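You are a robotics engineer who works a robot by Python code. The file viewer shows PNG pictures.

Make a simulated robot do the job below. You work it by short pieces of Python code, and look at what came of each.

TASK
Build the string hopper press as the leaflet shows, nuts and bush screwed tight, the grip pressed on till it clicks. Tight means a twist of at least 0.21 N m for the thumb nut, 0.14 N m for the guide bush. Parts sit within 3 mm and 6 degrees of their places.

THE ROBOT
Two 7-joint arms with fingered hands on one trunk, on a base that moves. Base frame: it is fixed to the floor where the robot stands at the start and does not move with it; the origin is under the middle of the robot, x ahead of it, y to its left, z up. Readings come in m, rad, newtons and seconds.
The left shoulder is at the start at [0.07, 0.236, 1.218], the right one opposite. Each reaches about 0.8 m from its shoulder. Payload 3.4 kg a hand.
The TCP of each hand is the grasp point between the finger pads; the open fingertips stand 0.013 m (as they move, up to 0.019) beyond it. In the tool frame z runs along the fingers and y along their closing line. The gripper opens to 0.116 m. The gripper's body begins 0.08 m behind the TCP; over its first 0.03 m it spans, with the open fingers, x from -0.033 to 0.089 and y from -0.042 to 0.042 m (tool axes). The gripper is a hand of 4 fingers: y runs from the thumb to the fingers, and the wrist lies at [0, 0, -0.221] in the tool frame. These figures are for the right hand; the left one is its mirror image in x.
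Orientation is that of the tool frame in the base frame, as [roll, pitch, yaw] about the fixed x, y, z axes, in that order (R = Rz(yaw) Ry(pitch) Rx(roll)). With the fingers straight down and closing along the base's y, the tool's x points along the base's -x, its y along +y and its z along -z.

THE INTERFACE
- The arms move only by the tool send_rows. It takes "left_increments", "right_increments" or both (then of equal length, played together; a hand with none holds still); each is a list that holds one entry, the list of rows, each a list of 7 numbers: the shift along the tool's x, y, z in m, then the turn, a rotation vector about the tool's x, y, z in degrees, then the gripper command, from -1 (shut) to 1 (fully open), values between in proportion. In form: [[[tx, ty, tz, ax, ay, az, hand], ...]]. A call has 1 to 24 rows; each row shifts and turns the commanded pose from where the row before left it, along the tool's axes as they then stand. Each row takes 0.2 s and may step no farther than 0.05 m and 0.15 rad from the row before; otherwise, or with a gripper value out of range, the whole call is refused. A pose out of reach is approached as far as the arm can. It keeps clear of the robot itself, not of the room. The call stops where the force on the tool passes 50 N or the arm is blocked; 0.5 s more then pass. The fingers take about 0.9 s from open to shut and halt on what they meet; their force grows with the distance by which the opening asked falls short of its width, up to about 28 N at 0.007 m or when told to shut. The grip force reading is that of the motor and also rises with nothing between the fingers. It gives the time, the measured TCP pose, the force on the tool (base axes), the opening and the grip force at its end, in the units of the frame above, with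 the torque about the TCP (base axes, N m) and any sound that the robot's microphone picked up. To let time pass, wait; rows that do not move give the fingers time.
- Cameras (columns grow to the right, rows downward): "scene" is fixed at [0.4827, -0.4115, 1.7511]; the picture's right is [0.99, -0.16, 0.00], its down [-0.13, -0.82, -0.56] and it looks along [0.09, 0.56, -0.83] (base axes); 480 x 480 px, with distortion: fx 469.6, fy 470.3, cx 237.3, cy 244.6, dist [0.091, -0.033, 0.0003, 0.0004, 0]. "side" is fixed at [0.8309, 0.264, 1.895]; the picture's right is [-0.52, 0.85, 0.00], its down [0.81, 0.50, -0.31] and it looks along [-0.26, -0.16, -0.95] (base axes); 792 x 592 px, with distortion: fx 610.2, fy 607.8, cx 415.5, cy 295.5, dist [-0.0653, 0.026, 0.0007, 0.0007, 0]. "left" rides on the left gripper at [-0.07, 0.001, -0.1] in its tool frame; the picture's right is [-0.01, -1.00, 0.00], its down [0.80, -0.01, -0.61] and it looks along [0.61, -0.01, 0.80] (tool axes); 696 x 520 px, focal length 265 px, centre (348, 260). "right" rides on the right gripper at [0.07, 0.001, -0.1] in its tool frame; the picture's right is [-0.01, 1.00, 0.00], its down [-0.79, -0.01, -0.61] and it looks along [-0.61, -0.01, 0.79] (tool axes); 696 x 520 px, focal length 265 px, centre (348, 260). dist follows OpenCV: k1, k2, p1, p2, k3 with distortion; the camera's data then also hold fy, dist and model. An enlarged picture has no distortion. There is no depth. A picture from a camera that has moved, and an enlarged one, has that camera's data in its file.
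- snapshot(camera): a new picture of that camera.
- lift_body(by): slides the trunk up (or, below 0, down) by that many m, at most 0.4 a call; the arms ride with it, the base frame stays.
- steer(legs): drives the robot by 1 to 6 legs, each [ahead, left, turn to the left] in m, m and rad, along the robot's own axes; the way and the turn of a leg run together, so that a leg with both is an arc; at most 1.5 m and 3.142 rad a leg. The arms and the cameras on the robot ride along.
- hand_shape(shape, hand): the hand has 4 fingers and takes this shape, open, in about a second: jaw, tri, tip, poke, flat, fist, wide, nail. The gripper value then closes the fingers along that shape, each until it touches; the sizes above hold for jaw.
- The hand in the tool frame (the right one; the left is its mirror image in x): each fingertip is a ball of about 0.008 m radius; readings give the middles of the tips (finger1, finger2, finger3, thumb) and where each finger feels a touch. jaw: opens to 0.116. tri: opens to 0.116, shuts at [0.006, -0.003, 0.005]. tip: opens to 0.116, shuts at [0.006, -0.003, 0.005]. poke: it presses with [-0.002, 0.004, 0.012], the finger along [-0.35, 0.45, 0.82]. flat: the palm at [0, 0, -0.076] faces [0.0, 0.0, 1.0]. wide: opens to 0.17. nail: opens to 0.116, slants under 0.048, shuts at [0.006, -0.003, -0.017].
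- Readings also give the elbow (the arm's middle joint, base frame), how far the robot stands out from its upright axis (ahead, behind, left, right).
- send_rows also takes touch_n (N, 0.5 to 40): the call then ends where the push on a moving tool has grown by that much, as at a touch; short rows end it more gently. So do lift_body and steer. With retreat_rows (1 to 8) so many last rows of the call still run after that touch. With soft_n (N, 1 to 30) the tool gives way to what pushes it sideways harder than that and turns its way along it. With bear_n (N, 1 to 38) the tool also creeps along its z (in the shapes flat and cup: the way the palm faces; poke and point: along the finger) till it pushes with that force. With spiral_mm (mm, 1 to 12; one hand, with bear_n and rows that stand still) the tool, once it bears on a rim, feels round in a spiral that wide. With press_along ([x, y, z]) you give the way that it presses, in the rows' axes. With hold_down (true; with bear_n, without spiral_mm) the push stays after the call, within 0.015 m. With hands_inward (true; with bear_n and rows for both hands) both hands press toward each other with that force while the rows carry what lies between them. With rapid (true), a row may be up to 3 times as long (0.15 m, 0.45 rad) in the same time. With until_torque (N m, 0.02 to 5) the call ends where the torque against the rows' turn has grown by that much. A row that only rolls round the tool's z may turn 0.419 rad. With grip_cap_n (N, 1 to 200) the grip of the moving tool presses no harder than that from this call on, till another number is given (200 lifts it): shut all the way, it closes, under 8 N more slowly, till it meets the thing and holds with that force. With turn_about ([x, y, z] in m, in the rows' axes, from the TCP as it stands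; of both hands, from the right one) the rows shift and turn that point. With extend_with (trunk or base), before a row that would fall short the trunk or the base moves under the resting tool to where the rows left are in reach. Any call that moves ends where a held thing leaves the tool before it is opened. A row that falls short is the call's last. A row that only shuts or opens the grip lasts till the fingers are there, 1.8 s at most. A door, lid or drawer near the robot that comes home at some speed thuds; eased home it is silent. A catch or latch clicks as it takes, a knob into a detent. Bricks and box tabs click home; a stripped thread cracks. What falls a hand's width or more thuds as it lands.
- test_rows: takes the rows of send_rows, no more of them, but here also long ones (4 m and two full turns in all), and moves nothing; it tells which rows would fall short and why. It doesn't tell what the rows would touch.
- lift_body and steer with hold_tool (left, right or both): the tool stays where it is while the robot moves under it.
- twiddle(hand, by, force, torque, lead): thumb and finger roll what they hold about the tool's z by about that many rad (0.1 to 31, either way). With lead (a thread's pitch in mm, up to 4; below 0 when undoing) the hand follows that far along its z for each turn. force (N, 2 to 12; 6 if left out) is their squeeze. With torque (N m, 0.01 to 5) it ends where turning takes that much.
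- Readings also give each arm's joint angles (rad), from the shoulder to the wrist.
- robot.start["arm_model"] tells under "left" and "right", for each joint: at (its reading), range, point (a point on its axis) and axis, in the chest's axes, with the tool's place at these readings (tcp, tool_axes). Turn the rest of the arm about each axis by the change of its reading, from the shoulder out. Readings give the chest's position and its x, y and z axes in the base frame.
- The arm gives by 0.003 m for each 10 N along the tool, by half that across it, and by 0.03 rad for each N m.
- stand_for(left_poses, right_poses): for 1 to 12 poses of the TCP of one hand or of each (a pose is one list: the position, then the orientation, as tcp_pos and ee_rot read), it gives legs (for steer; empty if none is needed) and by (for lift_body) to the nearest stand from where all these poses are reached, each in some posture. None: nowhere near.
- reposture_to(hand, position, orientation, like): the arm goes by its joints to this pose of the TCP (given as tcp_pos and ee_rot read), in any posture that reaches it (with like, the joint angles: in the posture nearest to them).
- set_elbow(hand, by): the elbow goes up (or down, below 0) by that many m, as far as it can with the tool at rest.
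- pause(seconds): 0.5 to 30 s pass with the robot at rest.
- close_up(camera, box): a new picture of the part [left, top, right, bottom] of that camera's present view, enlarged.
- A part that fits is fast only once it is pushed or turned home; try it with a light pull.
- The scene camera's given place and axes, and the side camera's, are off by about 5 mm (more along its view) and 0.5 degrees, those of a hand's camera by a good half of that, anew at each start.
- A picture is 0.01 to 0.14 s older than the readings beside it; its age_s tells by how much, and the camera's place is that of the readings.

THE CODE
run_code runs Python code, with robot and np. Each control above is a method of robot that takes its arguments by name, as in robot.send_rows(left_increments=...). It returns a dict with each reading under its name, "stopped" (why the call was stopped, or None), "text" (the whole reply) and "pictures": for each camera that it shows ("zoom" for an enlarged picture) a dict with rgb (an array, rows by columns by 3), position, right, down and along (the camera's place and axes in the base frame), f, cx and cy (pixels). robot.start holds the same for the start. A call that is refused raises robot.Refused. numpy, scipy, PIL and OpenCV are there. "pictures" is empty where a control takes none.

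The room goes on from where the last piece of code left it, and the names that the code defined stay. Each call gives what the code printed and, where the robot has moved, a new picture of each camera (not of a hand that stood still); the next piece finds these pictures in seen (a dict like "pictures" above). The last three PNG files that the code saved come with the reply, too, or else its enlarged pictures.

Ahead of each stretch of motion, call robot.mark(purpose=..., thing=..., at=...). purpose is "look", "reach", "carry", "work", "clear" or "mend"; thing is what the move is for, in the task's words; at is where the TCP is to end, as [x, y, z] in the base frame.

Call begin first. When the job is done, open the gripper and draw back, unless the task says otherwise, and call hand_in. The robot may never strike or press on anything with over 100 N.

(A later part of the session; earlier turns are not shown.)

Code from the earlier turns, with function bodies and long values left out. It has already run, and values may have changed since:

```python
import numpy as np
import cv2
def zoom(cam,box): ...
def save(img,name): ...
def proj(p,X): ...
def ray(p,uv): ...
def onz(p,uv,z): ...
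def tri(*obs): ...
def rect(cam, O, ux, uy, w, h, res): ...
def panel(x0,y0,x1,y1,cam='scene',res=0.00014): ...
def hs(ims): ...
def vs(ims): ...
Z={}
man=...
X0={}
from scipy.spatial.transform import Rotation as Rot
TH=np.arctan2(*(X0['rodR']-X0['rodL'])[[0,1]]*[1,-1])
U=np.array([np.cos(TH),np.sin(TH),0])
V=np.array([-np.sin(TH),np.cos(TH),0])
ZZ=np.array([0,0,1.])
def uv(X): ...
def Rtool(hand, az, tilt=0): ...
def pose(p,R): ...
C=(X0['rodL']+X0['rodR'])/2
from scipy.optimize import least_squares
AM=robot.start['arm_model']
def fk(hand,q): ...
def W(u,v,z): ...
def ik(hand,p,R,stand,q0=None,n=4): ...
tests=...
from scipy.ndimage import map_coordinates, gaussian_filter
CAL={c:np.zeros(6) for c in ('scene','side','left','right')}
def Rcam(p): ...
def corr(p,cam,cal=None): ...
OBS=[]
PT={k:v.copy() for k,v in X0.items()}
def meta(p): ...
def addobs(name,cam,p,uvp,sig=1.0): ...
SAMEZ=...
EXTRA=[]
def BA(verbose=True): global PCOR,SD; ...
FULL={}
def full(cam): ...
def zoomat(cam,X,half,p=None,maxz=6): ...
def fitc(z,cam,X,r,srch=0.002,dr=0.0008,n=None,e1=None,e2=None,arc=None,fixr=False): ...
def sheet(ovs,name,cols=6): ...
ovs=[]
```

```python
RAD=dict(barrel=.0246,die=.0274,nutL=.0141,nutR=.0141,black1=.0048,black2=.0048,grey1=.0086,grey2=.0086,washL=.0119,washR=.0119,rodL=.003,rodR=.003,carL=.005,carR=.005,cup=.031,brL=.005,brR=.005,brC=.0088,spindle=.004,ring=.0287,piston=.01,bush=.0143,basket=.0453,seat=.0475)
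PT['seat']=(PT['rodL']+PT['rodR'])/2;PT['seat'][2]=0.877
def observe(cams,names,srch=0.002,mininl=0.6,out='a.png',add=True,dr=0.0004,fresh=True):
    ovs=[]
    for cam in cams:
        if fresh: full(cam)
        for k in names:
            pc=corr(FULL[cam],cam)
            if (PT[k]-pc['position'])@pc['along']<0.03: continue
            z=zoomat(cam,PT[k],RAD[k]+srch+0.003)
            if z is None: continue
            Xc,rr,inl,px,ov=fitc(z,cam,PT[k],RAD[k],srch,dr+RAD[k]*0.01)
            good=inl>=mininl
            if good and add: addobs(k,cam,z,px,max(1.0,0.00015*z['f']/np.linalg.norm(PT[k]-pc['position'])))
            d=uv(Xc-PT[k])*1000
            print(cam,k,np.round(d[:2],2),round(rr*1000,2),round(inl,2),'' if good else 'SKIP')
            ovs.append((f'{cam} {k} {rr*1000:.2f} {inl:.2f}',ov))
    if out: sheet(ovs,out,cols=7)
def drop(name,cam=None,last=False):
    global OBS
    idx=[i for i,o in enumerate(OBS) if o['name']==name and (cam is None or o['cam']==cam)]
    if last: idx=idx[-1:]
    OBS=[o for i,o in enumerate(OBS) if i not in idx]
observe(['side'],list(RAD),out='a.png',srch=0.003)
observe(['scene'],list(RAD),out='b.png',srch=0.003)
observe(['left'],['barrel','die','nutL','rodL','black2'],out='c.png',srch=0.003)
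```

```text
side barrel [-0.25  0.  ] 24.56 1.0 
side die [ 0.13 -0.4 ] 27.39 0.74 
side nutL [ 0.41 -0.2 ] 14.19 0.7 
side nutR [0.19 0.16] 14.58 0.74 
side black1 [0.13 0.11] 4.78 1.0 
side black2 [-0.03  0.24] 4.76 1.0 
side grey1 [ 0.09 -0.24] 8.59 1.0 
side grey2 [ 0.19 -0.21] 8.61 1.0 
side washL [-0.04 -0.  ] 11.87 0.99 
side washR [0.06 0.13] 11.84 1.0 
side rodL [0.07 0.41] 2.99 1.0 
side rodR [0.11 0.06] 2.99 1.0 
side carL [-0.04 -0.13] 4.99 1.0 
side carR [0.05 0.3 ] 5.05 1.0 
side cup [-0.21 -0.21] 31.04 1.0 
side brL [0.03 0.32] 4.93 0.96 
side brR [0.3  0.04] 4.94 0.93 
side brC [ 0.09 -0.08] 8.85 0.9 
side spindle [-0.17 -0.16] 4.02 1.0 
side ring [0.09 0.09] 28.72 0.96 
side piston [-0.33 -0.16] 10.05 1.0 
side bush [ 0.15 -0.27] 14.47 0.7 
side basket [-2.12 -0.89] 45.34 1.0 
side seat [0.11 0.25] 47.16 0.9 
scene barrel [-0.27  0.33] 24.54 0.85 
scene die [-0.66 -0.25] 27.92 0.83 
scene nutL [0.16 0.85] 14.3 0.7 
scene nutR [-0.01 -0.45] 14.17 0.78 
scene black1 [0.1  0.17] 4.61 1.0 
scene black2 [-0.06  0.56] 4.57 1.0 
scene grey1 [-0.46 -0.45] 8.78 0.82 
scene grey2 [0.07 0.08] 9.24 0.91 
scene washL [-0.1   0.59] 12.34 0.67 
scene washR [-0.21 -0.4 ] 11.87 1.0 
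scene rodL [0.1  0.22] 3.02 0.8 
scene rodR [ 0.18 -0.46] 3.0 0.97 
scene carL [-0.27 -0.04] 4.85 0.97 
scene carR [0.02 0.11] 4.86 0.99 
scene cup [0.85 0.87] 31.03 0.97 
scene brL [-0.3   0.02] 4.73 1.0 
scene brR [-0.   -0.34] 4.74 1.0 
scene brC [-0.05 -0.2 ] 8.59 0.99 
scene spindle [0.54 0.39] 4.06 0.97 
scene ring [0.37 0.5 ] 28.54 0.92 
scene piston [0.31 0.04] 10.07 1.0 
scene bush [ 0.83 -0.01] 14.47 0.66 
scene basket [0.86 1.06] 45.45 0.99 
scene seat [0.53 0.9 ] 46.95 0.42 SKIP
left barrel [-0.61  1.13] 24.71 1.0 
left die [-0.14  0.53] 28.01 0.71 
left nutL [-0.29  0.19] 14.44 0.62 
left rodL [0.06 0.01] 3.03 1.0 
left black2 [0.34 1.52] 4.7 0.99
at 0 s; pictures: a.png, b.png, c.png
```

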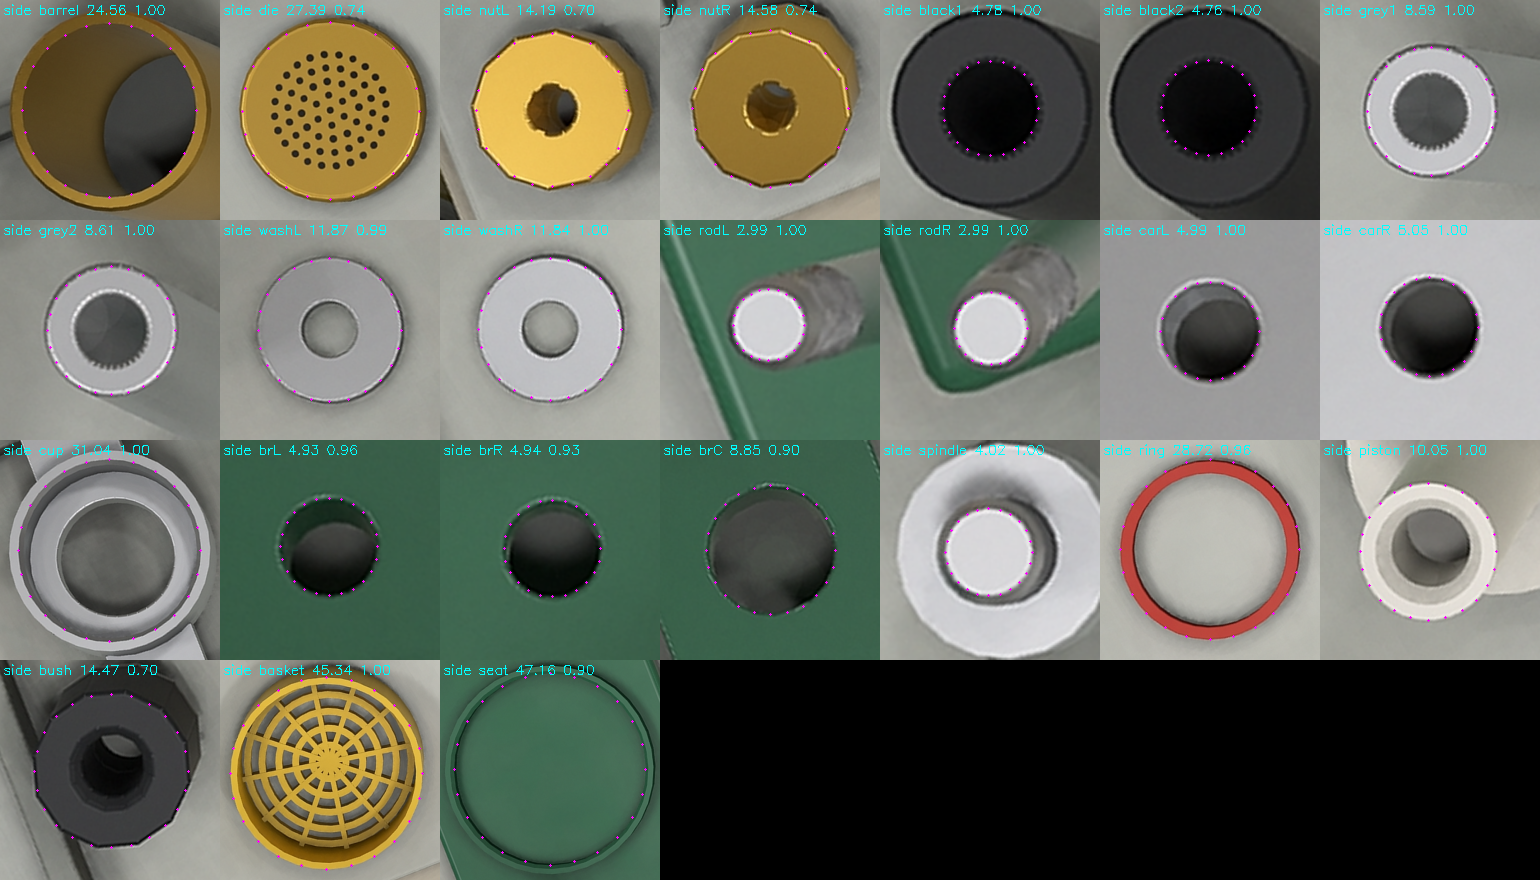

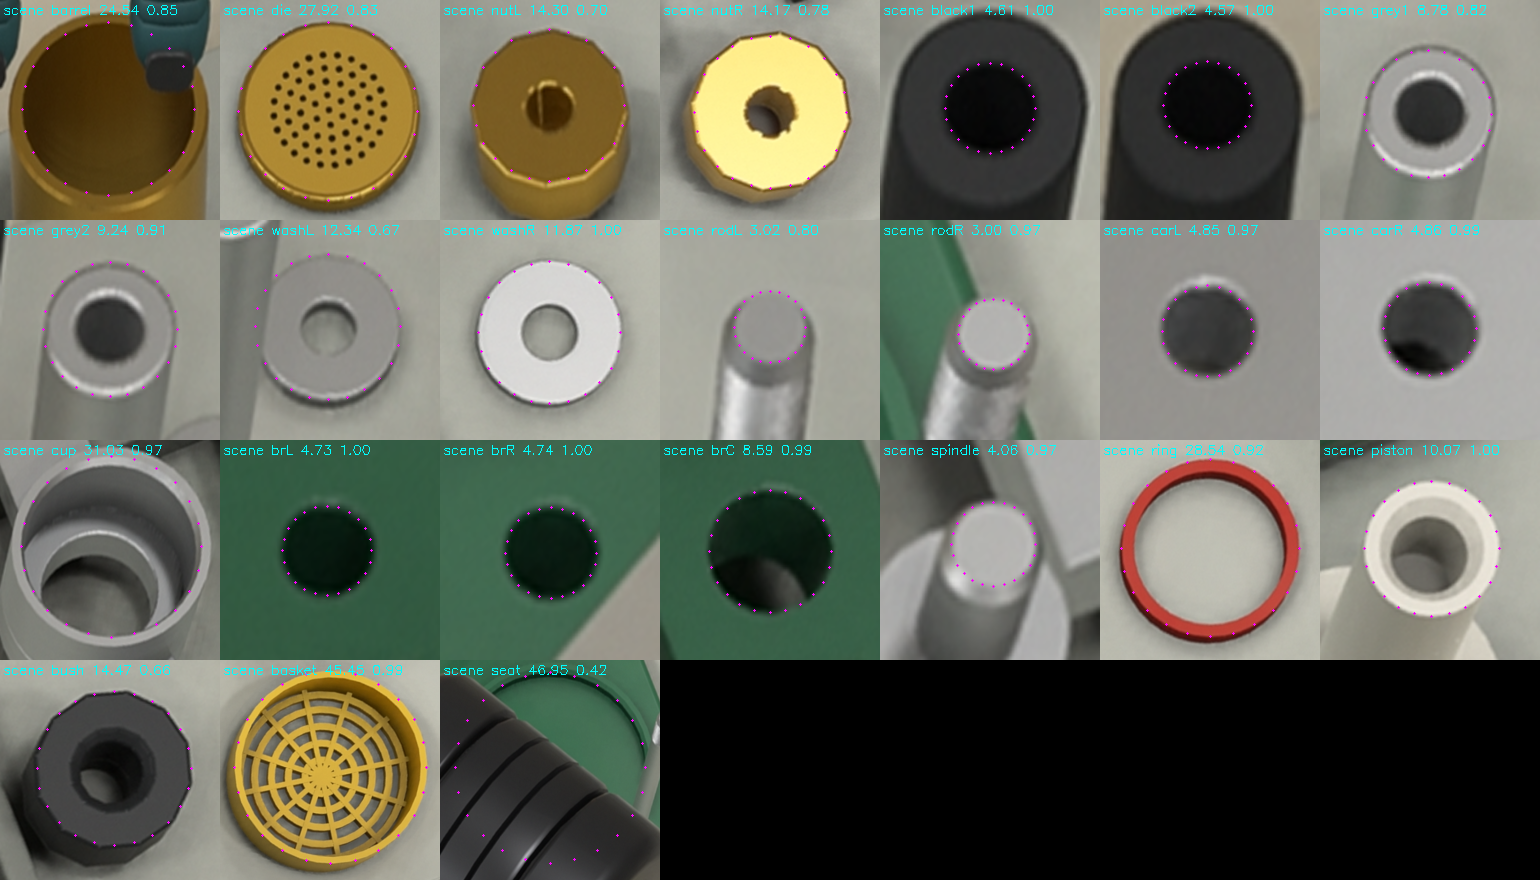

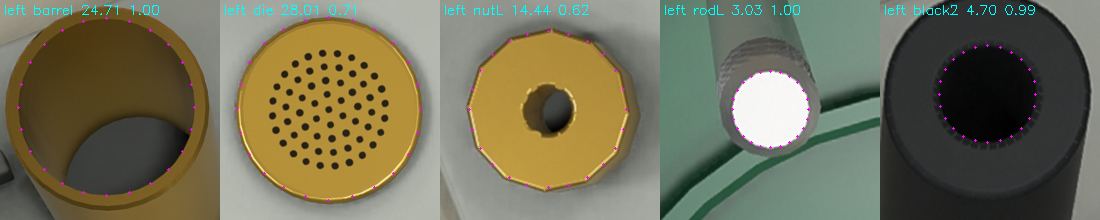

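```python
RAD['die']=0.001
observe(['side','scene','left'],['die'],srch=0.001,out='b.png',dr=0.0002)
observe(['right'],['nutR','bush','washR','basket','seat','spindle','rodL','rodR'],out='a.png',srch=0.003)
drop('washL','scene');addobs('washL','scene',Z['s2'],(236,142),2.0)
for o in OBS:
    if o['name'] in('nutL','nutR','bush'): o['sig']*=2
EXTRA.append(lambda P:((P('rodL')+P('rodR'))/2-P('seat'))[:2]/0.0005)
BA()
for k in PT: print(k,uv(PT[k]))
```

```text
side die [ 0.05 -0.1 ] 1.0 1.0 
scene die [-0.28  0.11] 0.86 1.0 
left die [-0.3   0.23] 1.0 1.0 
right nutR [ 0.37 -0.27] 14.23 0.57 SKIP
right bush [ 1.79 -0.26] 14.6 0.55 SKIP
right washR [0.58 0.35] 12.0 0.99 
right basket [3.53 0.19] 44.69 0.34 SKIP
right seat [-0.56  1.01] 47.28 0.57 SKIP
right spindle [3.19 3.68] 4.46 0.43 SKIP
right rodR [2.53 2.28] 3.05 0.81 
scene [-2.8 -5.3  3.2  4.7  2.3 -3.6] +- [2.5 2.7 4.1 2.1 2.6 2.7]
side [-1.   1.9 -1.1 -0.7  0.7 -3.2] +- [2.2 2.8 4.4 3.1 1.9 2.8]
left [-0.1  0.6  1.9 -0.5 -0.8  0.9] +- [2.  1.9 2.  2.8 3.  3. ]
right [-2.1  0.9  1.3 -1.1 -1.8 -0.8] +- [2.2 2.  2.  3.3 3.8 3.2]
rms 0.21 bad []
barrel [0.5833 0.186  0.9255]
die [0.5743 0.0888 0.8687]
nutL [0.4992 0.0723 0.8775]
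black2 [0.6874 0.209  0.9116]
grey2 [0.6876 0.1536 0.9475]
washL [0.734  0.1961 0.8651]
black1 [0.6878 0.0984 0.9116]
grey1 [0.6879 0.043  0.9475]
rodL [ 0.5777 -0.0226  1.0405]
rodLb [ 0.5779 -0.0219  0.8765]
rodR [ 0.5782 -0.1833  1.0405]
carL [0.8004 0.2032 0.883 ]
carR [0.8009 0.0425 0.883 ]
cup [0.8007 0.1228 0.8996]
brL [0.8858 0.207  0.8852]
brC [0.8859 0.1267 0.8852]
brR [0.8863 0.0463 0.8852]
spindle [ 0.7433 -0.0119  0.9479]
ring [ 0.7045 -0.129   0.867 ]
piston [ 0.5962 -0.2571  0.9356]
washR [ 0.5675 -0.318   0.8651]
bush [ 0.5558 -0.3764  0.8837]
nutR [ 0.5186 -0.4284  0.8775]
basketF [ 0.6471 -0.387   0.8673]
basket [ 0.647  -0.3875  0.8812]
seat [ 0.578  -0.1028  0.8803]
at 0 s; pictures: b.png, a.png
```

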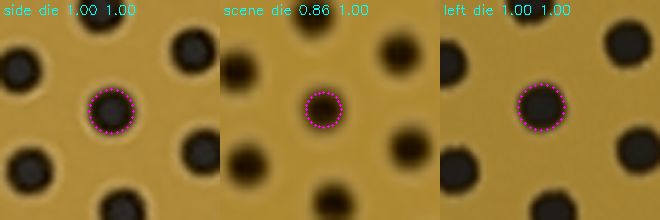

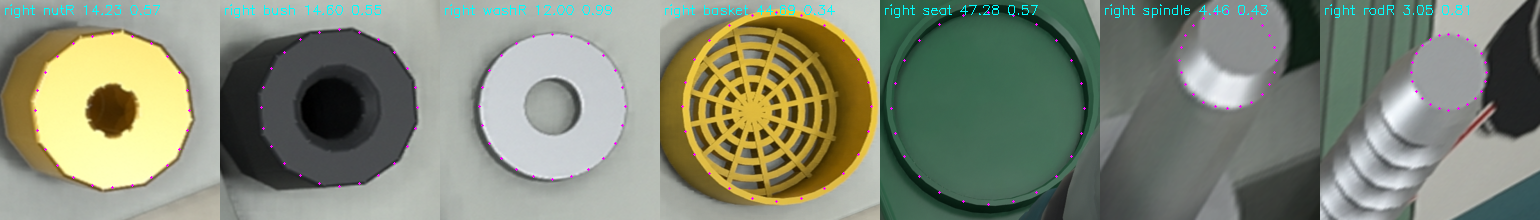

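```python
za=zoom('side',[190,0,370,190]);zb=zoom('scene',[140,250,300,440]);zc=zoom('side',[460,70,640,280]);zd=zoom('scene',[100,0,260,180])
def state(r):
    global ST;ST=r;return r
ST=robot.start
def cur(h): return np.array(ST[h+'_tcp_pos'],float),Rot.from_euler('xyz',ST[h+'_ee_rot']).as_matrix()
def drawtool(z,cam,h,pts):
    p,R=cur(h);im=z['rgb'].copy()
    for q in proj(corr(z,cam),[p+R@np.array(a) for a in pts]): cv2.circle(im,(int(q[0]),int(q[1])),3,(255,0,0),-1)
    return im
def hp(h):
    s=1 if h=='right' else -1
    return list(ST[h+'_fingertips'])+[[s*0.07,0,-0.1],[0,0,-0.076],[0,0,-0.221]]
save(hs([drawtool(za,'side','right',hp('right')),drawtool(zb,'scene','right',hp('right'))]),'a.png')
save(hs([drawtool(zc,'side','left',hp('left')),drawtool(zd,'scene','left',hp('left'))]),'b.png')
```

```text
at 0 s; pictures: a.png, b.png
```

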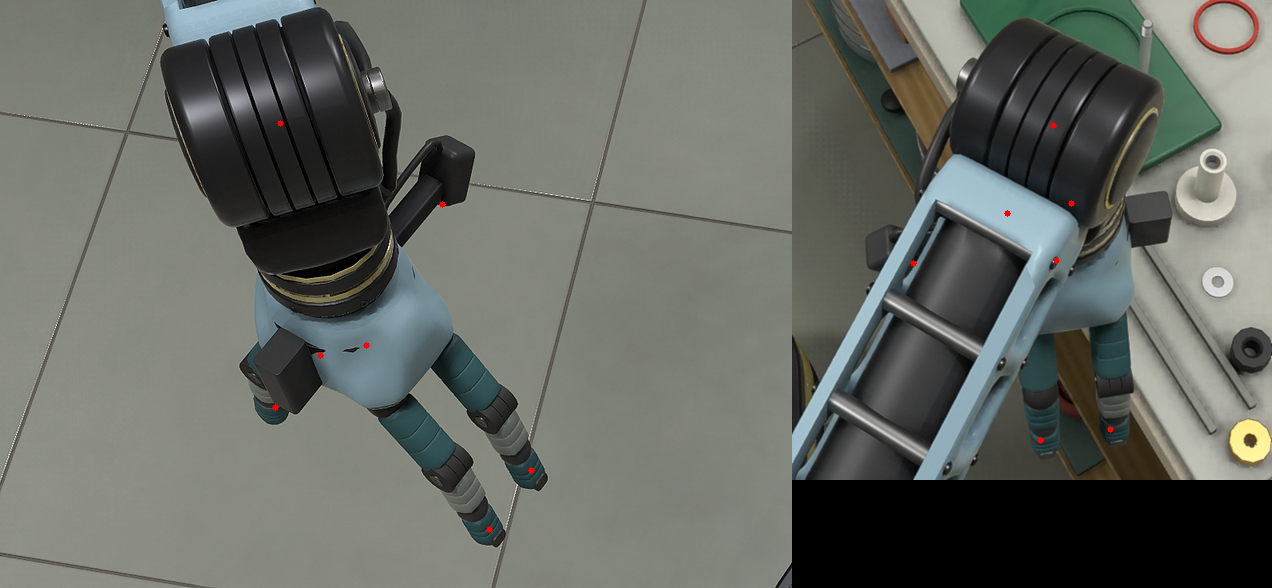

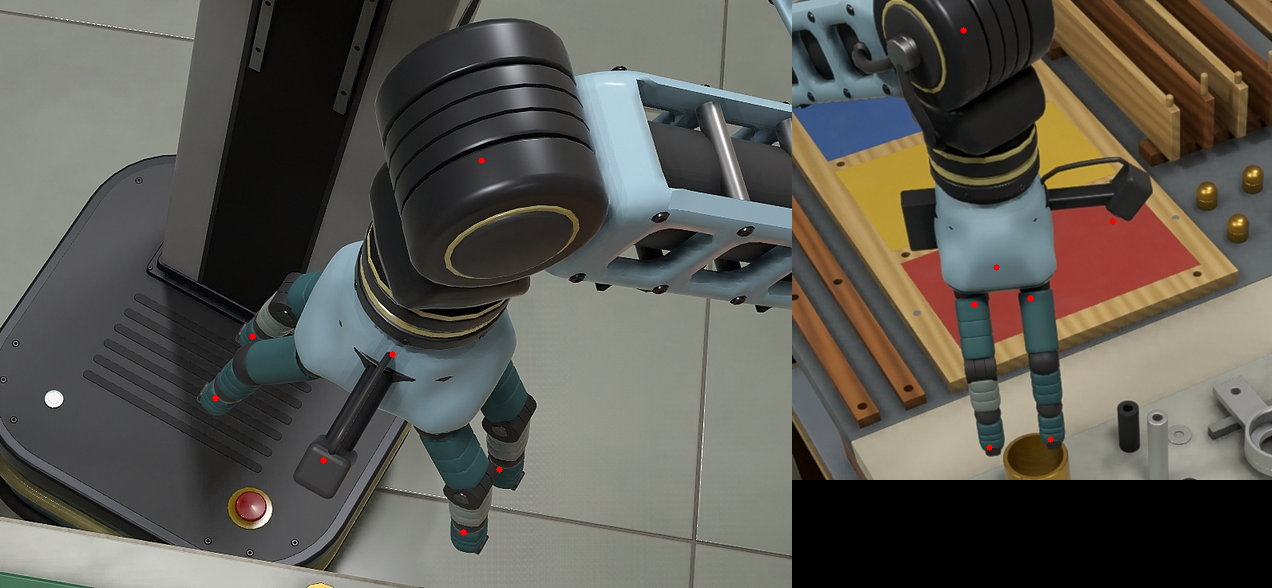

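```python
def show(r,hands=('left','right')):
    s=f"t={r['time']} stopped={r['stopped']}"
    for h in hands:
        if h+'_tcp_pos' not in r: continue
        R=Rot.from_euler('xyz',r[h+'_ee_rot']).as_matrix()
        s+=f"\n {h} uvz={uv(np.array(r[h+'_tcp_pos']))} lean={np.round(np.degrees(uv(R[:,2])[:2]),2)} F={np.round(uv(np.array(r[h+'_force'])),1)} M={np.round(uv(np.array(r[h+'_moment'])),2)} gap={r[h+'_finger_gap']} gf={r[h+'_grasp_force']} q={np.round(r[h+'_joint angles'],2)}"
    known=('time','left_','right_','trunk','robot x','stands','chest')
    ex=[l for l in r['text'].split('\n') if not l.startswith(known) or 'touch' in l or 'mean' in l]
    print(s,*ex,sep='\n ')
def legto(u,v,hdeg):
    x,y,th=ST['robot x, y, heading'];t=TH+np.radians(hdeg)-th
    d=Rot.from_euler('z',-th).apply(W(u,v,0)-[x,y,0])[:2]
    a,b=(np.sin(t)/t,(1-np.cos(t))/t) if abs(t)>1e-4 else (1,0)
    al=np.linalg.solve([[a,-b],[b,a]],d);return [float(al[0]),float(al[1]),float(t)]
def mark(purpose,thing,at): robot.mark(purpose=purpose,thing=thing,at=[round(float(a),4) for a in at])
for h,nm,p,az in [('right','basket',PT['basket'],-140),('right','seat',PT['seat'],-140),('right','over',PT['seat']+[0,0,.2],-140),('right','ring',PT['ring'],-140),('right','top',W(.578,-.103,1.17),-140),('left','cup',PT['cup'],0),('left','top',W(.578,-.103,1.13),0),('left','rodR',W(.578,-.183,1.10),-90),('left','nutL',PT['nutL'],0)]:
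    print(h,nm,*ik(h,p,Rtool(h,az),(0.19,-0.09,0,1.218)))
mark('reach','basket',PT['basket'])
leg=legto(0.19,-0.09,0);print(leg)
r=state(robot.steer(legs=[leg]));print(r['text'])
```

```text
right basket 0.0 [ 1.15  1.08 -1.41  1.76 -1.8   1.4   1.56]
right seat 0.0 [ 1.18  0.37 -1.53  1.78 -1.95  1.55  2.28]
right over 0.0 [ 1.63  0.36 -1.38  1.82 -1.46  1.76  2.35]
right ring 0.0 [ 1.23  0.24 -1.48  1.22 -1.89  1.46  1.85]
right top 0.0 [ 1.95  0.34 -1.45  1.68 -1.17  1.76  2.28]
left cup 0.0 [ 1.37  0.38 -1.51  0.8  -1.69  1.43 -1.14]
left top 0.0 [ 1.81  0.26 -1.41  1.68 -1.31  1.76 -0.11]
left rodR 0.0 [ 1.71 -0.02 -1.4   1.44 -1.45  1.76 -1.65]
left nutL 0.0 [ 1.18  1.   -1.64  2.33 -2.    1.44 -0.2 ]
[0.20544036824349815, -0.052127288356597745, 0.37221588898611574]
time: 2.3
left_tcp_pos: [0.5671, 0.3643, 1.1774]
left_ee_rot: [3.141, -0.003, -2.776]
left_force: [-0.4, 0.1, 0.5]
left_moment: [-0.05, -0.01, 0.02]
left_finger_gap: 0.116
left_grasp_force: 0.0
left_shape: jaw
left_fingertips: [[-0.0185, 0.066, 0.0048], [0.0191, 0.0662, 0.005], [0.0191, -0.0665, 0.0053], [-0.0189, -0.0658, 0.0051]]
left_joint angles: [1.765, 0.826, -1.257, 1.642, -1.391, 2.012, -0.691]
left_elbow: [0.3107, 0.4711, 1.267]
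right_tcp_pos: [0.7484, 0.0041, 1.0922]
right_ee_rot: [-3.141, -0.004, -2.775]
right_force: [1.3, 0.7, 0.3]
right_moment: [-0.04, -0.01, 0.0]
right_finger_gap: 0.1158
right_grasp_force: 0.1
right_shape: jaw
right_fingertips: [[0.0198, 0.0656, 0.0046], [-0.0187, 0.0662, 0.0056], [-0.0185, -0.0662, 0.0042], [0.0189, -0.0657, 0.0051]]
right_joint angles: [1.508, 0.648, -1.185, 1.56, -1.628, 1.918, 2.464]
right_elbow: [0.6283, -0.2597, 1.2145]
trunk travel left (down, up): [-0.725, 0.215]
robot x, y, heading: [0.2096, -0.0175, 0.37]
stands out: [0.566, 0.263, 0.491, 0.454]
chest position: [0.2131, -0.0145, 1.2182]
chest axes: [[0.9334, 0.3588, -0.0041], [-0.3588, 0.9334, -0.0002], [0.0037, 0.0017, 1.0]]
at 2 s; pictures: scene, right, left, side
```

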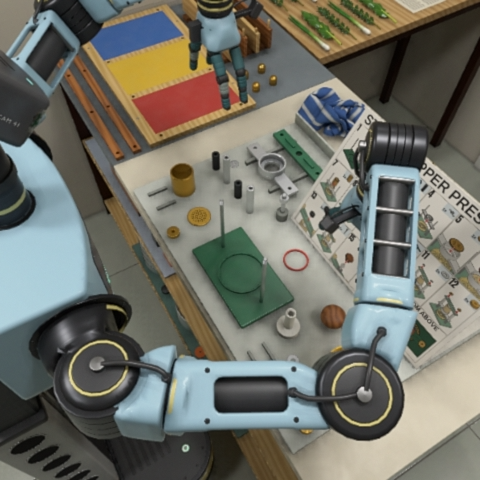

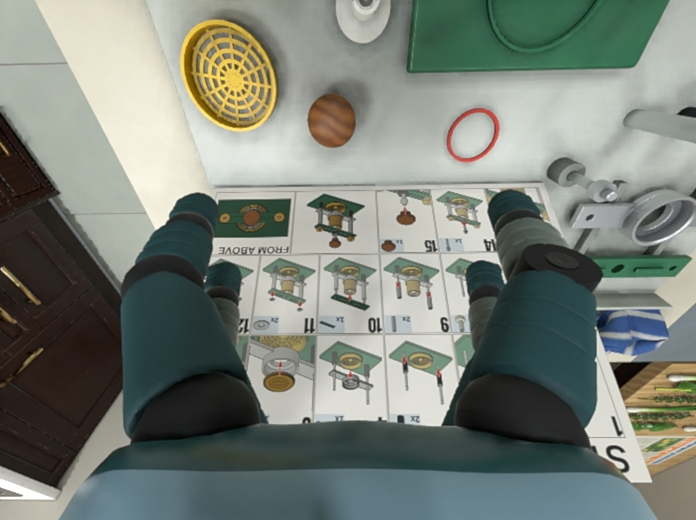

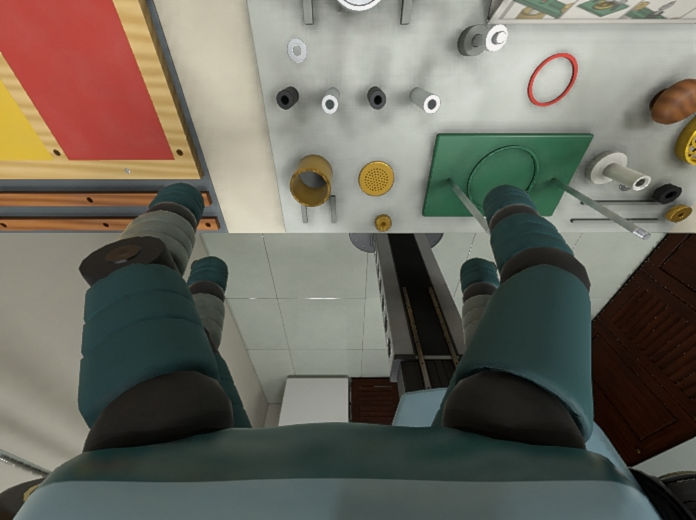

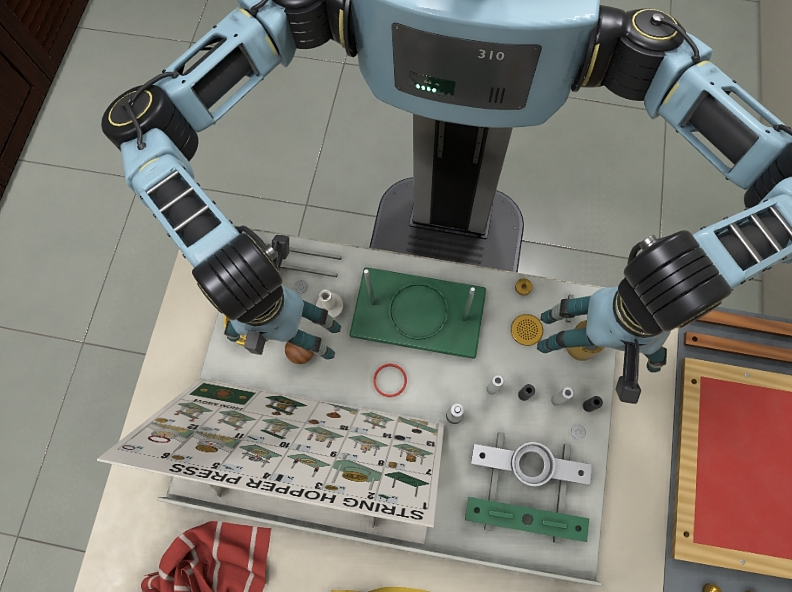

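```python
observe(['left'],['barrel','die','nutL','black1','black2','grey1','grey2','washL','spindle','ring','piston','rodR','seat'],out='a.png',srch=0.003)
observe(['right'],['basket','ring','spindle','cup','carR','brR','brC','piston'],out='b.png',srch=0.004)
observe(['scene'],['seat'],out='c.png')
```

```text
left barrel [-1.14  1.31] 24.64 0.98 
left die [-0.89  0.81] 0.96 1.0 
left nutL [-1.5   0.46] 14.51 0.71 
left black1 [-0.46  0.93] 4.72 0.96 
left black2 [-0.54  1.5 ] 4.74 0.97 
left grey1 [-0.34  0.76] 8.62 0.91 
left grey2 [-0.57  1.28] 8.67 0.89 
left washL [-0.34  1.5 ] 11.95 1.0 
left spindle [0.02 0.37] 4.04 1.0 
left ring [-0.24 -0.49] 28.61 0.95 
left piston [-0.66 -1.23] 10.11 0.99 
left rodR [-1.19 -1.48] 3.0 0.79 
left seat [-1.13  0.01] 47.8 0.53 SKIP
right basket [0.46 2.79] 44.79 0.97 
right ring [-0.44  1.98] 28.44 0.94 
right spindle [-0.66  1.84] 3.99 0.97 
right cup [-0.65  3.15] 31.1 0.74 
right carR [-0.61  2.67] 4.94 0.72 
right brR [-0.5  -3.78] 5.27 0.28 SKIP
right brC [-0.29  3.65] 8.62 0.89 
scene seat [0.32 0.28] 47.05 0.9
at 2 s; pictures: a.png, b.png, c.png
```

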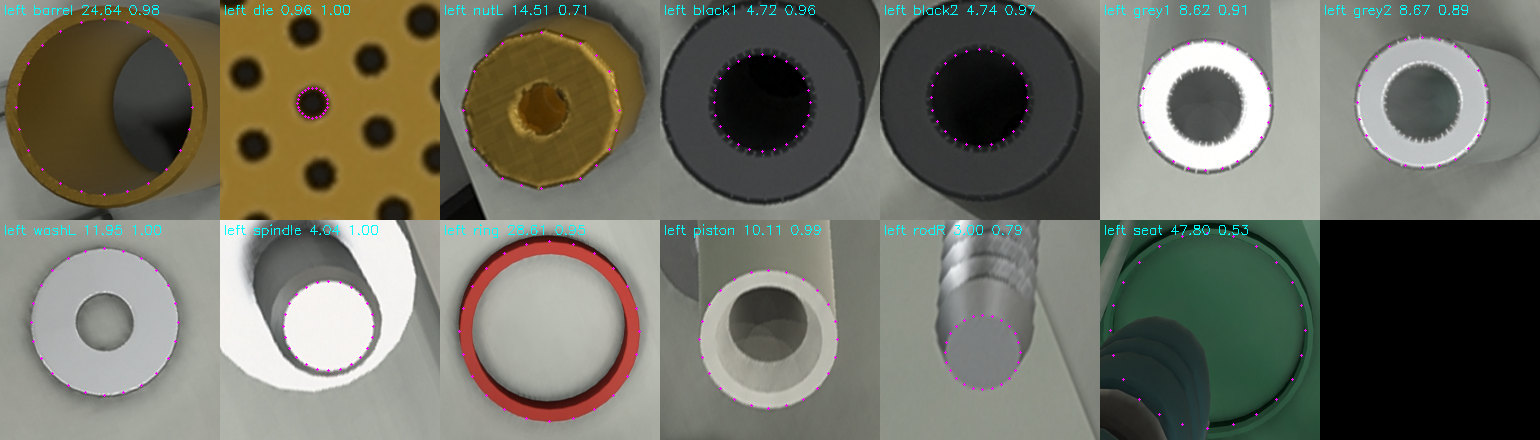

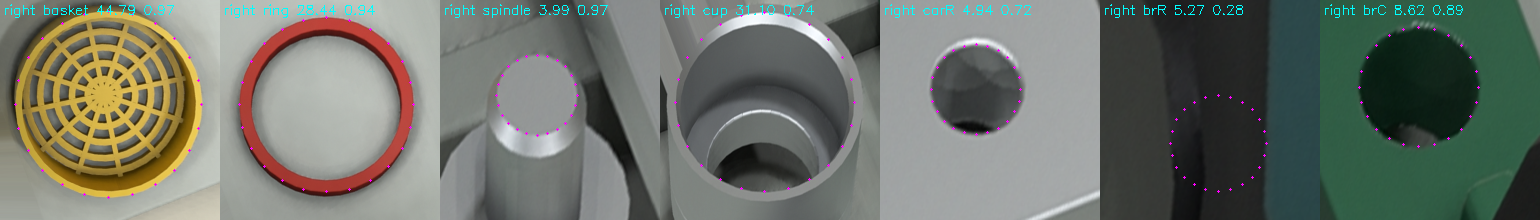

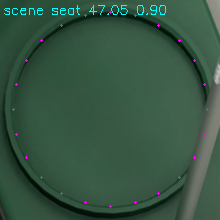

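```python
BA()
for k in PT: print(k,uv(PT[k]),np.round(SD[k]*1000,1))
CMD={h:cur(h) for h in ('left','right')};GR={'left':1.0,'right':1.0}
def g_of(gap): return float(np.clip(2*gap/0.116-1,-1,1))
def plan(h,wps,speed=0.035,rot=0.12,ease=True,blend=0.03,start=None,g0=None):
    """wps: list of (pos,R or None,grip or None); a polyline with rounded corners, eased at both ends -> list of poses"""
    p,R=CMD[h] if start is None else start;g=GR[h] if g0 is None else g0
    P=[p];Rs=[R];G=[g]
    for w in wps:
        P.append(np.array(w[0],float));Rs.append(w[1] if len(w)>1 and w[1] is not None else Rs[-1]);G.append(w[2] if len(w)>2 and w[2] is not None else G[-1])
    P=np.array(P)
    L=[max(np.linalg.norm(P[i+1]-P[i])/speed,Rot.from_matrix(Rs[i].T@Rs[i+1]).magnitude()/rot,1e-3) for i in range(len(P)-1)]
    s=np.r_[0,np.cumsum(L)]
    from scipy.spatial.transform import Slerp
    sl=Slerp(s,Rot.from_matrix(np.array(Rs)))
    def pos(t):
        q=np.array([np.interp(t,s,P[:,k]) for k in range(3)])
        for i in range(1,len(P)-1):
            b=min(blend/speed,L[i-1]/2,L[i]/2)
            if abs(t-s[i])<b:
                v0=(P[i]-P[i-1])/L[i-1];v1=(P[i+1]-P[i])/L[i];a=(t-s[i]+b)/(2*b)
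                q=(1-a)**2*(P[i]-v0*b)+2*a*(1-a)*P[i]+a*a*(P[i]+v1*b)
        return q
    n=int(np.ceil(s[-1]+(1.6 if ease else 0)-1e-6));n=max(n,1)
    w=np.ones(n)
    if ease and n>=3: w[0]=0.5;w[-1]=0.25;w[-2]=min(w[-2],0.65)
    t=np.minimum(np.cumsum(w)/w.sum()*s[-1],s[-1])
    return [(pos(a),sl(a).as_matrix(),float(np.interp(a,s,G))) for a in t]
def torows(start,poses):
    p,R=start;rows=[]
    for q,Q,g in poses:
        rows.append([float(a) for a in R.T@(q-p)]+[float(a) for a in Rot.from_matrix(R.T@Q).as_rotvec(degrees=True)]+[float(np.clip(g,-1,1))]);p,R=q,Q
    return rows
def play(plans,quiet=False,**kw):
    n=max(len(v) for v in plans.values())
    plans={h:v+[v[-1]]*(n-len(v)) for h,v in plans.items()}
    k=int(np.ceil(n/24));cuts=np.linspace(0,n,k+1).astype(int)
    for a,b in zip(cuts[:-1],cuts[1:]):
        r=state(robot.send_rows(**{h+'_increments':[torows(CMD[h],v[a:b])] for h,v in plans.items()},**kw))
        for h,v in plans.items():
            GR[h]=v[b-1][2]
            if r['stopped'] or any(x in kw for x in('bear_n','soft_n')): CMD[h]=cur(h)
            else: CMD[h]=v[b-1][:2]
        if r['stopped']: break
    if not quiet:
        show(r,list(plans))
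        for h in plans: print(' err',h,np.round(uv(cur(h)[0]-plans[h][-1][0])*1000,1),np.round(uv(Rot.from_matrix(cur(h)[1]@plans[h][-1][1].T).as_rotvec(degrees=True)),2))
    return r
def test(plans):
    out=[]
    for h,v in plans.items():
        if len(v)>24: v=[v[i] for i in np.linspace(0,len(v)-1,24).round().astype(int)]
        out.append(h+f' ({len(v)} rows): '+robot.test_rows(**{h+'_increments':[torows(CMD[h],v)]})['text'])
    print(*out,sep='\n')
Rb=Rtool('right',-140)
pl=plan('right',[(PT['basket']+[0,0,0.10],Rb),(PT['basket']+[0,0,0.045],Rb)])
test({'right':pl})
```

```text
scene [-2.7 -4.8  1.6  4.4  0.4 -5.2] +- [2.2 2.1 3.1 1.5 1.8 2.1]
side [-0.2  1.3 -1.5  0.1  0.4 -5.7] +- [2.  2.1 2.9 2.1 1.7 2. ]
left [ 0.9  1.2  4.1 -1.4 -1.6 -1.9] +- [1.2 1.6 1.8 2.  1.7 1.9]
right [-2.5  0.7  0.   0.8 -4.1 -3.1] +- [1.9 1.7 1.8 2.1 2.4 2. ]
rms 0.26 bad []
barrel [0.5807 0.1866 0.9251] [1.3 1.1 2.3]
die [0.5719 0.0894 0.8682] [1.4 1.2 2.4]
nutL [0.4968 0.0726 0.8773] [1.4 1.2 2.4]
black2 [0.6848 0.21   0.9109] [1.4 1.2 2.3]
grey2 [0.6852 0.1545 0.947 ] [1.4 1.2 2.2]
washL [0.7316 0.1974 0.8642] [1.5 1.3 2.3]
black1 [0.6855 0.0992 0.9109] [1.5 1.2 2.3]
grey1 [0.6859 0.0437 0.947 ] [1.5 1.3 2.2]
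rodL [ 0.5757 -0.0222  1.0402] [1.4 1.3 2.1]
rodLb [ 0.5758 -0.0215  0.8759] [1.5 1.5 2.7]
rodR [ 0.5767 -0.1831  1.0402] [1.5 1.6 2.1]
carL [0.7981 0.2044 0.8823] [1.6 1.4 2.3]
carR [0.799  0.0435 0.8823] [1.7 1.4 2.3]
cup [0.7986 0.1239 0.8989] [1.7 1.4 2.4]
brL [0.8835 0.2085 0.8845] [1.8 1.5 2.4]
brC [0.8839 0.128  0.8845] [1.8 1.5 2.4]
brR [0.8844 0.0476 0.8845] [1.9 1.5 2.4]
spindle [ 0.7416 -0.0112  0.9473] [1.6 1.4 2.2]
ring [ 0.7028 -0.1285  0.8665] [1.7 1.5 2.3]
piston [ 0.5947 -0.257   0.9349] [1.7 1.8 2.2]
washR [ 0.5661 -0.3182  0.8642] [1.8 1.9 2.3]
bush [ 0.5545 -0.3766  0.8829] [1.9 2.1 2.5]
nutR [ 0.5174 -0.4288  0.8773] [2.  2.3 2.4]
basketF [ 0.646  -0.3871  0.8664] [2.1 2.1 2.5]
basket [ 0.646  -0.3874  0.8803] [2.  2.1 2.3]
seat [ 0.5762 -0.1026  0.8802] [1.5 1.5 2.4]
right (10 rows): every row is in reach
right fingertips at the last pose, as now bent (base frame): [[0.674, -0.113, 0.922], [0.693, -0.079, 0.922], [0.808, -0.143, 0.922], [0.79, -0.176, 0.922]]
at 2 s; pictures: scene, side
```

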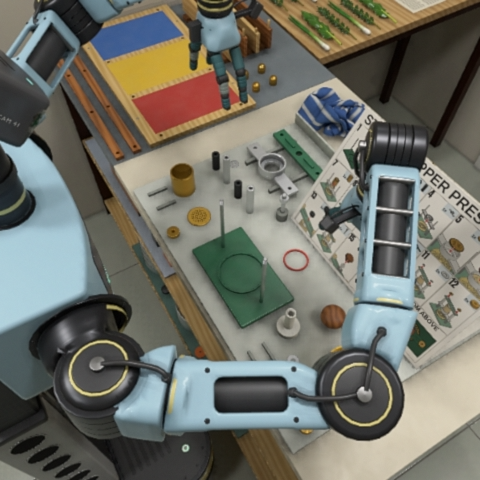

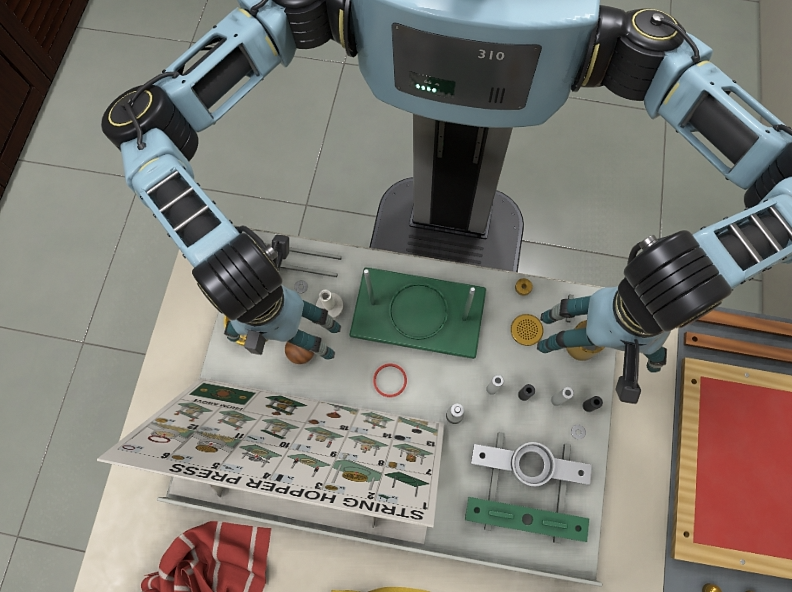

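```python
mark('reach','basket',PT['basket']+[0,0,0.003])
pl=plan('right',[(PT['basket']+[0,0,0.10],Rb,g_of(0.102)),(PT['basket']+[0,0,0.04],Rb)])
r=play({'right':pl});print(r['right_fingertips'])
observe(['right'],['basket','piston','washR','bush','nutR','ring','rodR','rodL','spindle'],out='a.png',srch=0.003)
```

```text
t=5.5 stopped=None
 right uvz=[ 0.6457 -0.387   0.9211] lean=[ 0.01 -0.11] F=[ 0.1  0.6 -0.5] M=[ 0.   -0.02 -0.04] gap=0.1019 gf=0.1 q=[ 1.27  1.12 -1.44  1.84 -1.74  1.47  1.59]
 right joints allow a turn about the tool's z of: [1.396, -4.538]
 err right [-0.3  0.4  0.8] [-0.11 -0.01 -0.27]
[[0.0196, 0.0586, 0.0054], [-0.0193, 0.0588, 0.0049], [-0.0188, -0.0593, 0.0051], [0.0191, -0.0597, 0.0047]]
right basket [0.81 2.45] 45.71 0.93 
right piston [-0.26 -2.4 ] 9.4 0.11 SKIP
right washR [-0.01  3.29] 12.03 1.0 
right bush [0.03 2.35] 14.8 0.38 SKIP
right ring [ 2.62 -0.08] 29.38 0.09 SKIP
right spindle [ 2.08 -0.26] 3.74 0 SKIP
at 5 s; pictures: scene, right, side, a.png
```

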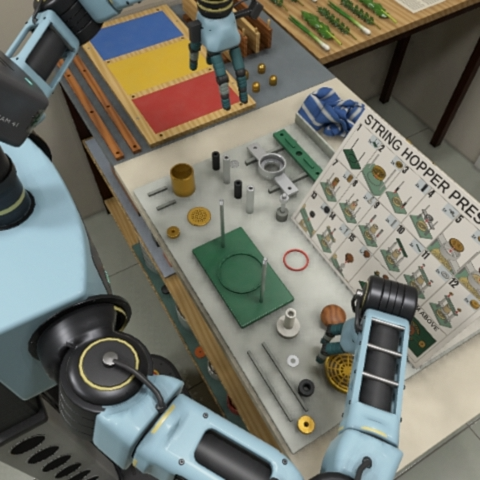

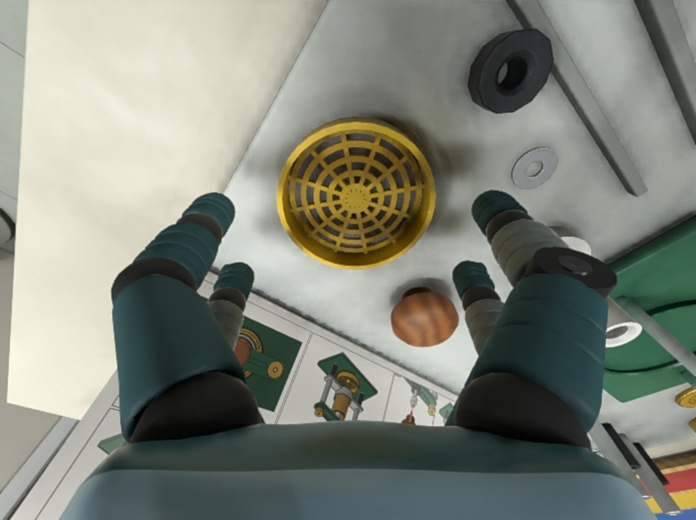

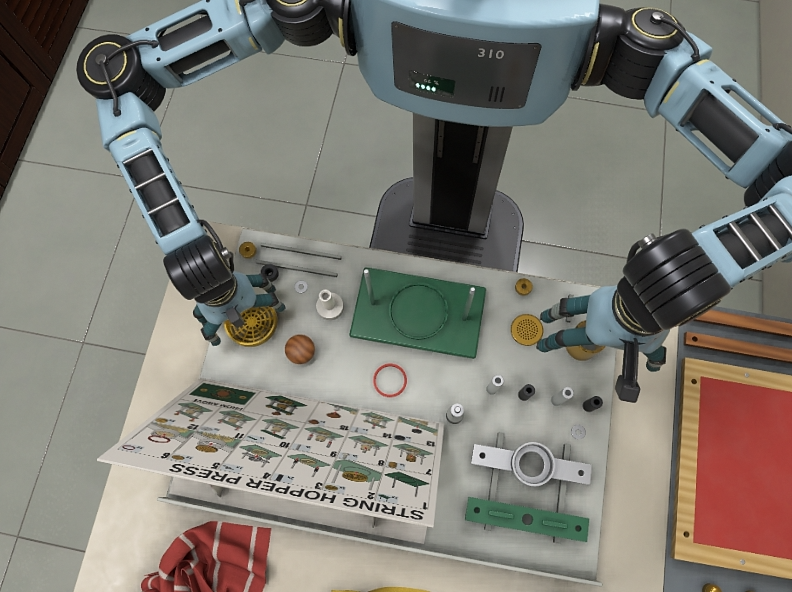

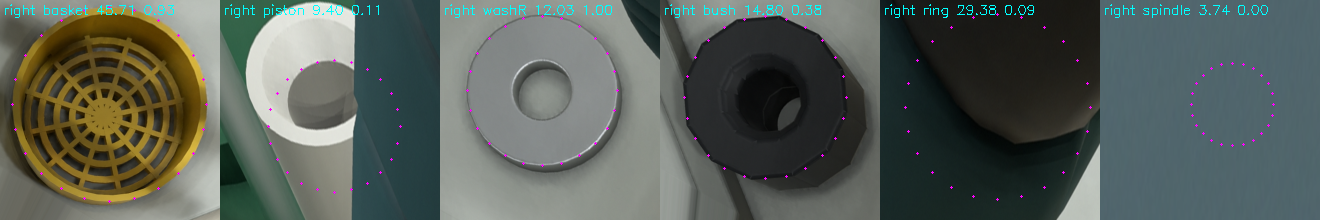

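```python
BA()
for k in ('basket','seat','washR','rodL','rodR','piston'): print(k,uv(PT[k]),np.round(SD[k]*1000,1))
print([np.round(v*1000,1) for v in PCOR.values()])
z=zoom('right',[150,140,550,340]);save(drawtool(z,'right','right',ST['right_fingertips']),'a.png')
```

```text
scene [-4.2 -5.5  4.   4.6  0.2 -4.2] +- [1.8 1.9 2.1 1.5 1.8 1.6]
side [ 0.5  0.9  0.6  1.2  1.2 -5.1] +- [1.6 2.1 2.3 2.  1.6 1.6]
left [ 0.7  2.3  4.7 -2.1 -2.2 -1.4] +- [0.8 1.4 1.7 2.  1.6 1.7]
right [-1.3 -0.4 -0.9  1.  -3.7 -2.1] +- [0.9 1.4 1.7 2.1 2.2 1.7]
rms 0.27 bad []
basket [ 0.6443 -0.3853  0.8816] [0.8 0.7 2.1]
seat [ 0.5749 -0.1014  0.8818] [0.8 0.6 2.2]
washR [ 0.5645 -0.3162  0.8661] [0.8 0.7 2.1]
rodL [ 0.5745 -0.0213  1.0411] [0.8 0.7 2. ]
rodR [ 0.5754 -0.1817  1.0411] [0.7 0.6 2. ]
piston [ 0.5932 -0.2553  0.9361] [0.8 0.7 2.1]
[array([ 0.1, -0. ,  0. , -0.1,  0.8, -0.2]), array([-0. , -0.1,  0.1,  0.1, -0.3, -0.2]), array([ 0. ,  0.1, -0.2, -0.4, -0. , -0.5]), array([-0.1,  0.1, -0.1,  0.1, -0.9,  0.2]), array([-0. , -0.1,  0.2,  0.3, -0.2,  0.3])]
at 5 s; pictures: a.png
```

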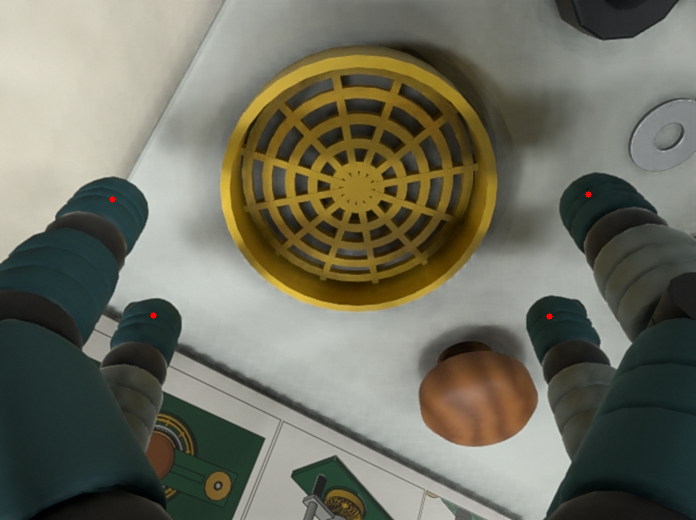

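```python
def grip(h,g,n=1,**kw):
    p,R=CMD[h];return play({h:[(p,R,g)]*n},**kw)
def tips(h):
    p,R=cur(h);return np.array([uv(p+R@np.array(a)) for a in ST[h+'_fingertips']])
tgt=PT['basket']+[0,0,-0.0005]
play({'right':plan('right',[(tgt,Rb,g_of(0.096))],speed=0.02)})
r=grip('right',-1,grip_cap_n=12);print(r['text']);print(tips('right'))
```

```text
t=6.6 stopped=None
 right uvz=[ 0.6457 -0.3857  0.8824] lean=[ 0.01 -0.11] F=[-0.2  0.2 -0.1] M=[ 0.01 -0.03 -0.02] gap=0.0947 gf=0.1 q=[ 1.2   1.1  -1.48  1.8  -1.79  1.38  1.59]
 right joints allow a turn about the tool's z of: [1.396, -4.538]
 err right [ 1.4 -0.4  1.3] [-0.11 -0.01 -0.27]
t=8.0 stopped=None
 right uvz=[ 0.6455 -0.3855  0.8824] lean=[ 0.01 -0.11] F=[ 0.2 -0.4 -0.1] M=[-0.01 -0.04  0.  ] gap=0.0745 gf=12.1 q=[ 1.2   1.1  -1.48  1.8  -1.79  1.38  1.59]
 left_mean force: [-0.15, 0.34, 0.1]
 right_mean force: [0.17, 0.09, 0.05]
 right_touch: [[0.0166, 0.0432, 0.0053], [-0.0175, 0.0434, 0.0049], [-0.0176, -0.0399, 0.0053], [0.0173, -0.0396, 0.0033]]
 right joints allow a turn about the tool's z of: [1.396, -4.538]
 err right [ 1.2 -0.2  1.3] [-0.11 -0.01 -0.27]
time: 8.0
left_tcp_pos: [0.5657, 0.3642, 1.1778]
left_ee_rot: [3.141, -0.001, -2.776]
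left_force: [1.4, 0.2, 1.2]
left_mean force: [-0.15, 0.34, 0.1]
left_moment: [-0.02, 0.04, 0.04]
left_finger_gap: 0.116
left_grasp_force: 0.0
left_shape: jaw
left_fingertips: [[-0.0185, 0.066, 0.0048], [0.0191, 0.0662, 0.005], [0.0191, -0.0665, 0.0053], [-0.0189, -0.0658, 0.0051]]
left_joint angles: [1.761, 0.826, -1.257, 1.644, -1.393, 2.009, -0.693]
left_elbow: [0.3098, 0.4747, 1.2648]
right_tcp_pos: [0.7414, -0.1251, 0.8824]
right_ee_rot: [-3.14, -0.001, -2.077]
right_force: [0.3, -0.3, -0.1]
right_mean force: [0.17, 0.09, 0.05]
right_moment: [0.01, -0.04, 0.0]
right_finger_gap: 0.0745
right_grasp_force: 12.1
right_shape: jaw
right_fingertips: [[0.0184, 0.048, 0.0054], [-0.019, 0.048, 0.0046], [-0.0194, -0.0457, 0.0053], [0.0191, -0.0444, 0.0033]]
right_touch: [[0.0166, 0.0432, 0.0053], [-0.0175, 0.0434, 0.0049], [-0.0176, -0.0399, 0.0053], [0.0173, -0.0396, 0.0033]]
right_joint angles: [1.203, 1.1, -1.477, 1.805, -1.792, 1.382, 1.59]
right_elbow: [0.5721, -0.3759, 1.1662]
right joints allow a turn about the tool's z of: [1.396, -4.538]
trunk travel left (down, up): [-0.725, 0.215]
robot x, y, heading: [0.2097, -0.0175, 0.37]
stands out: [0.565, 0.263, 0.491, 0.534]
chest position: [0.2112, -0.0153, 1.2185]
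chest axes: [[0.9334, 0.3588, -0.0028], [-0.3588, 0.9334, 0.0003], [0.0027, 0.0007, 1.0]]
[[ 0.6007 -0.3604  0.8769]
 [ 0.6295 -0.3365  0.8777]
 [ 0.6897 -0.4083  0.8772]
 [ 0.6592 -0.4319  0.8792]]
at 8 s; pictures: scene, right, side
```

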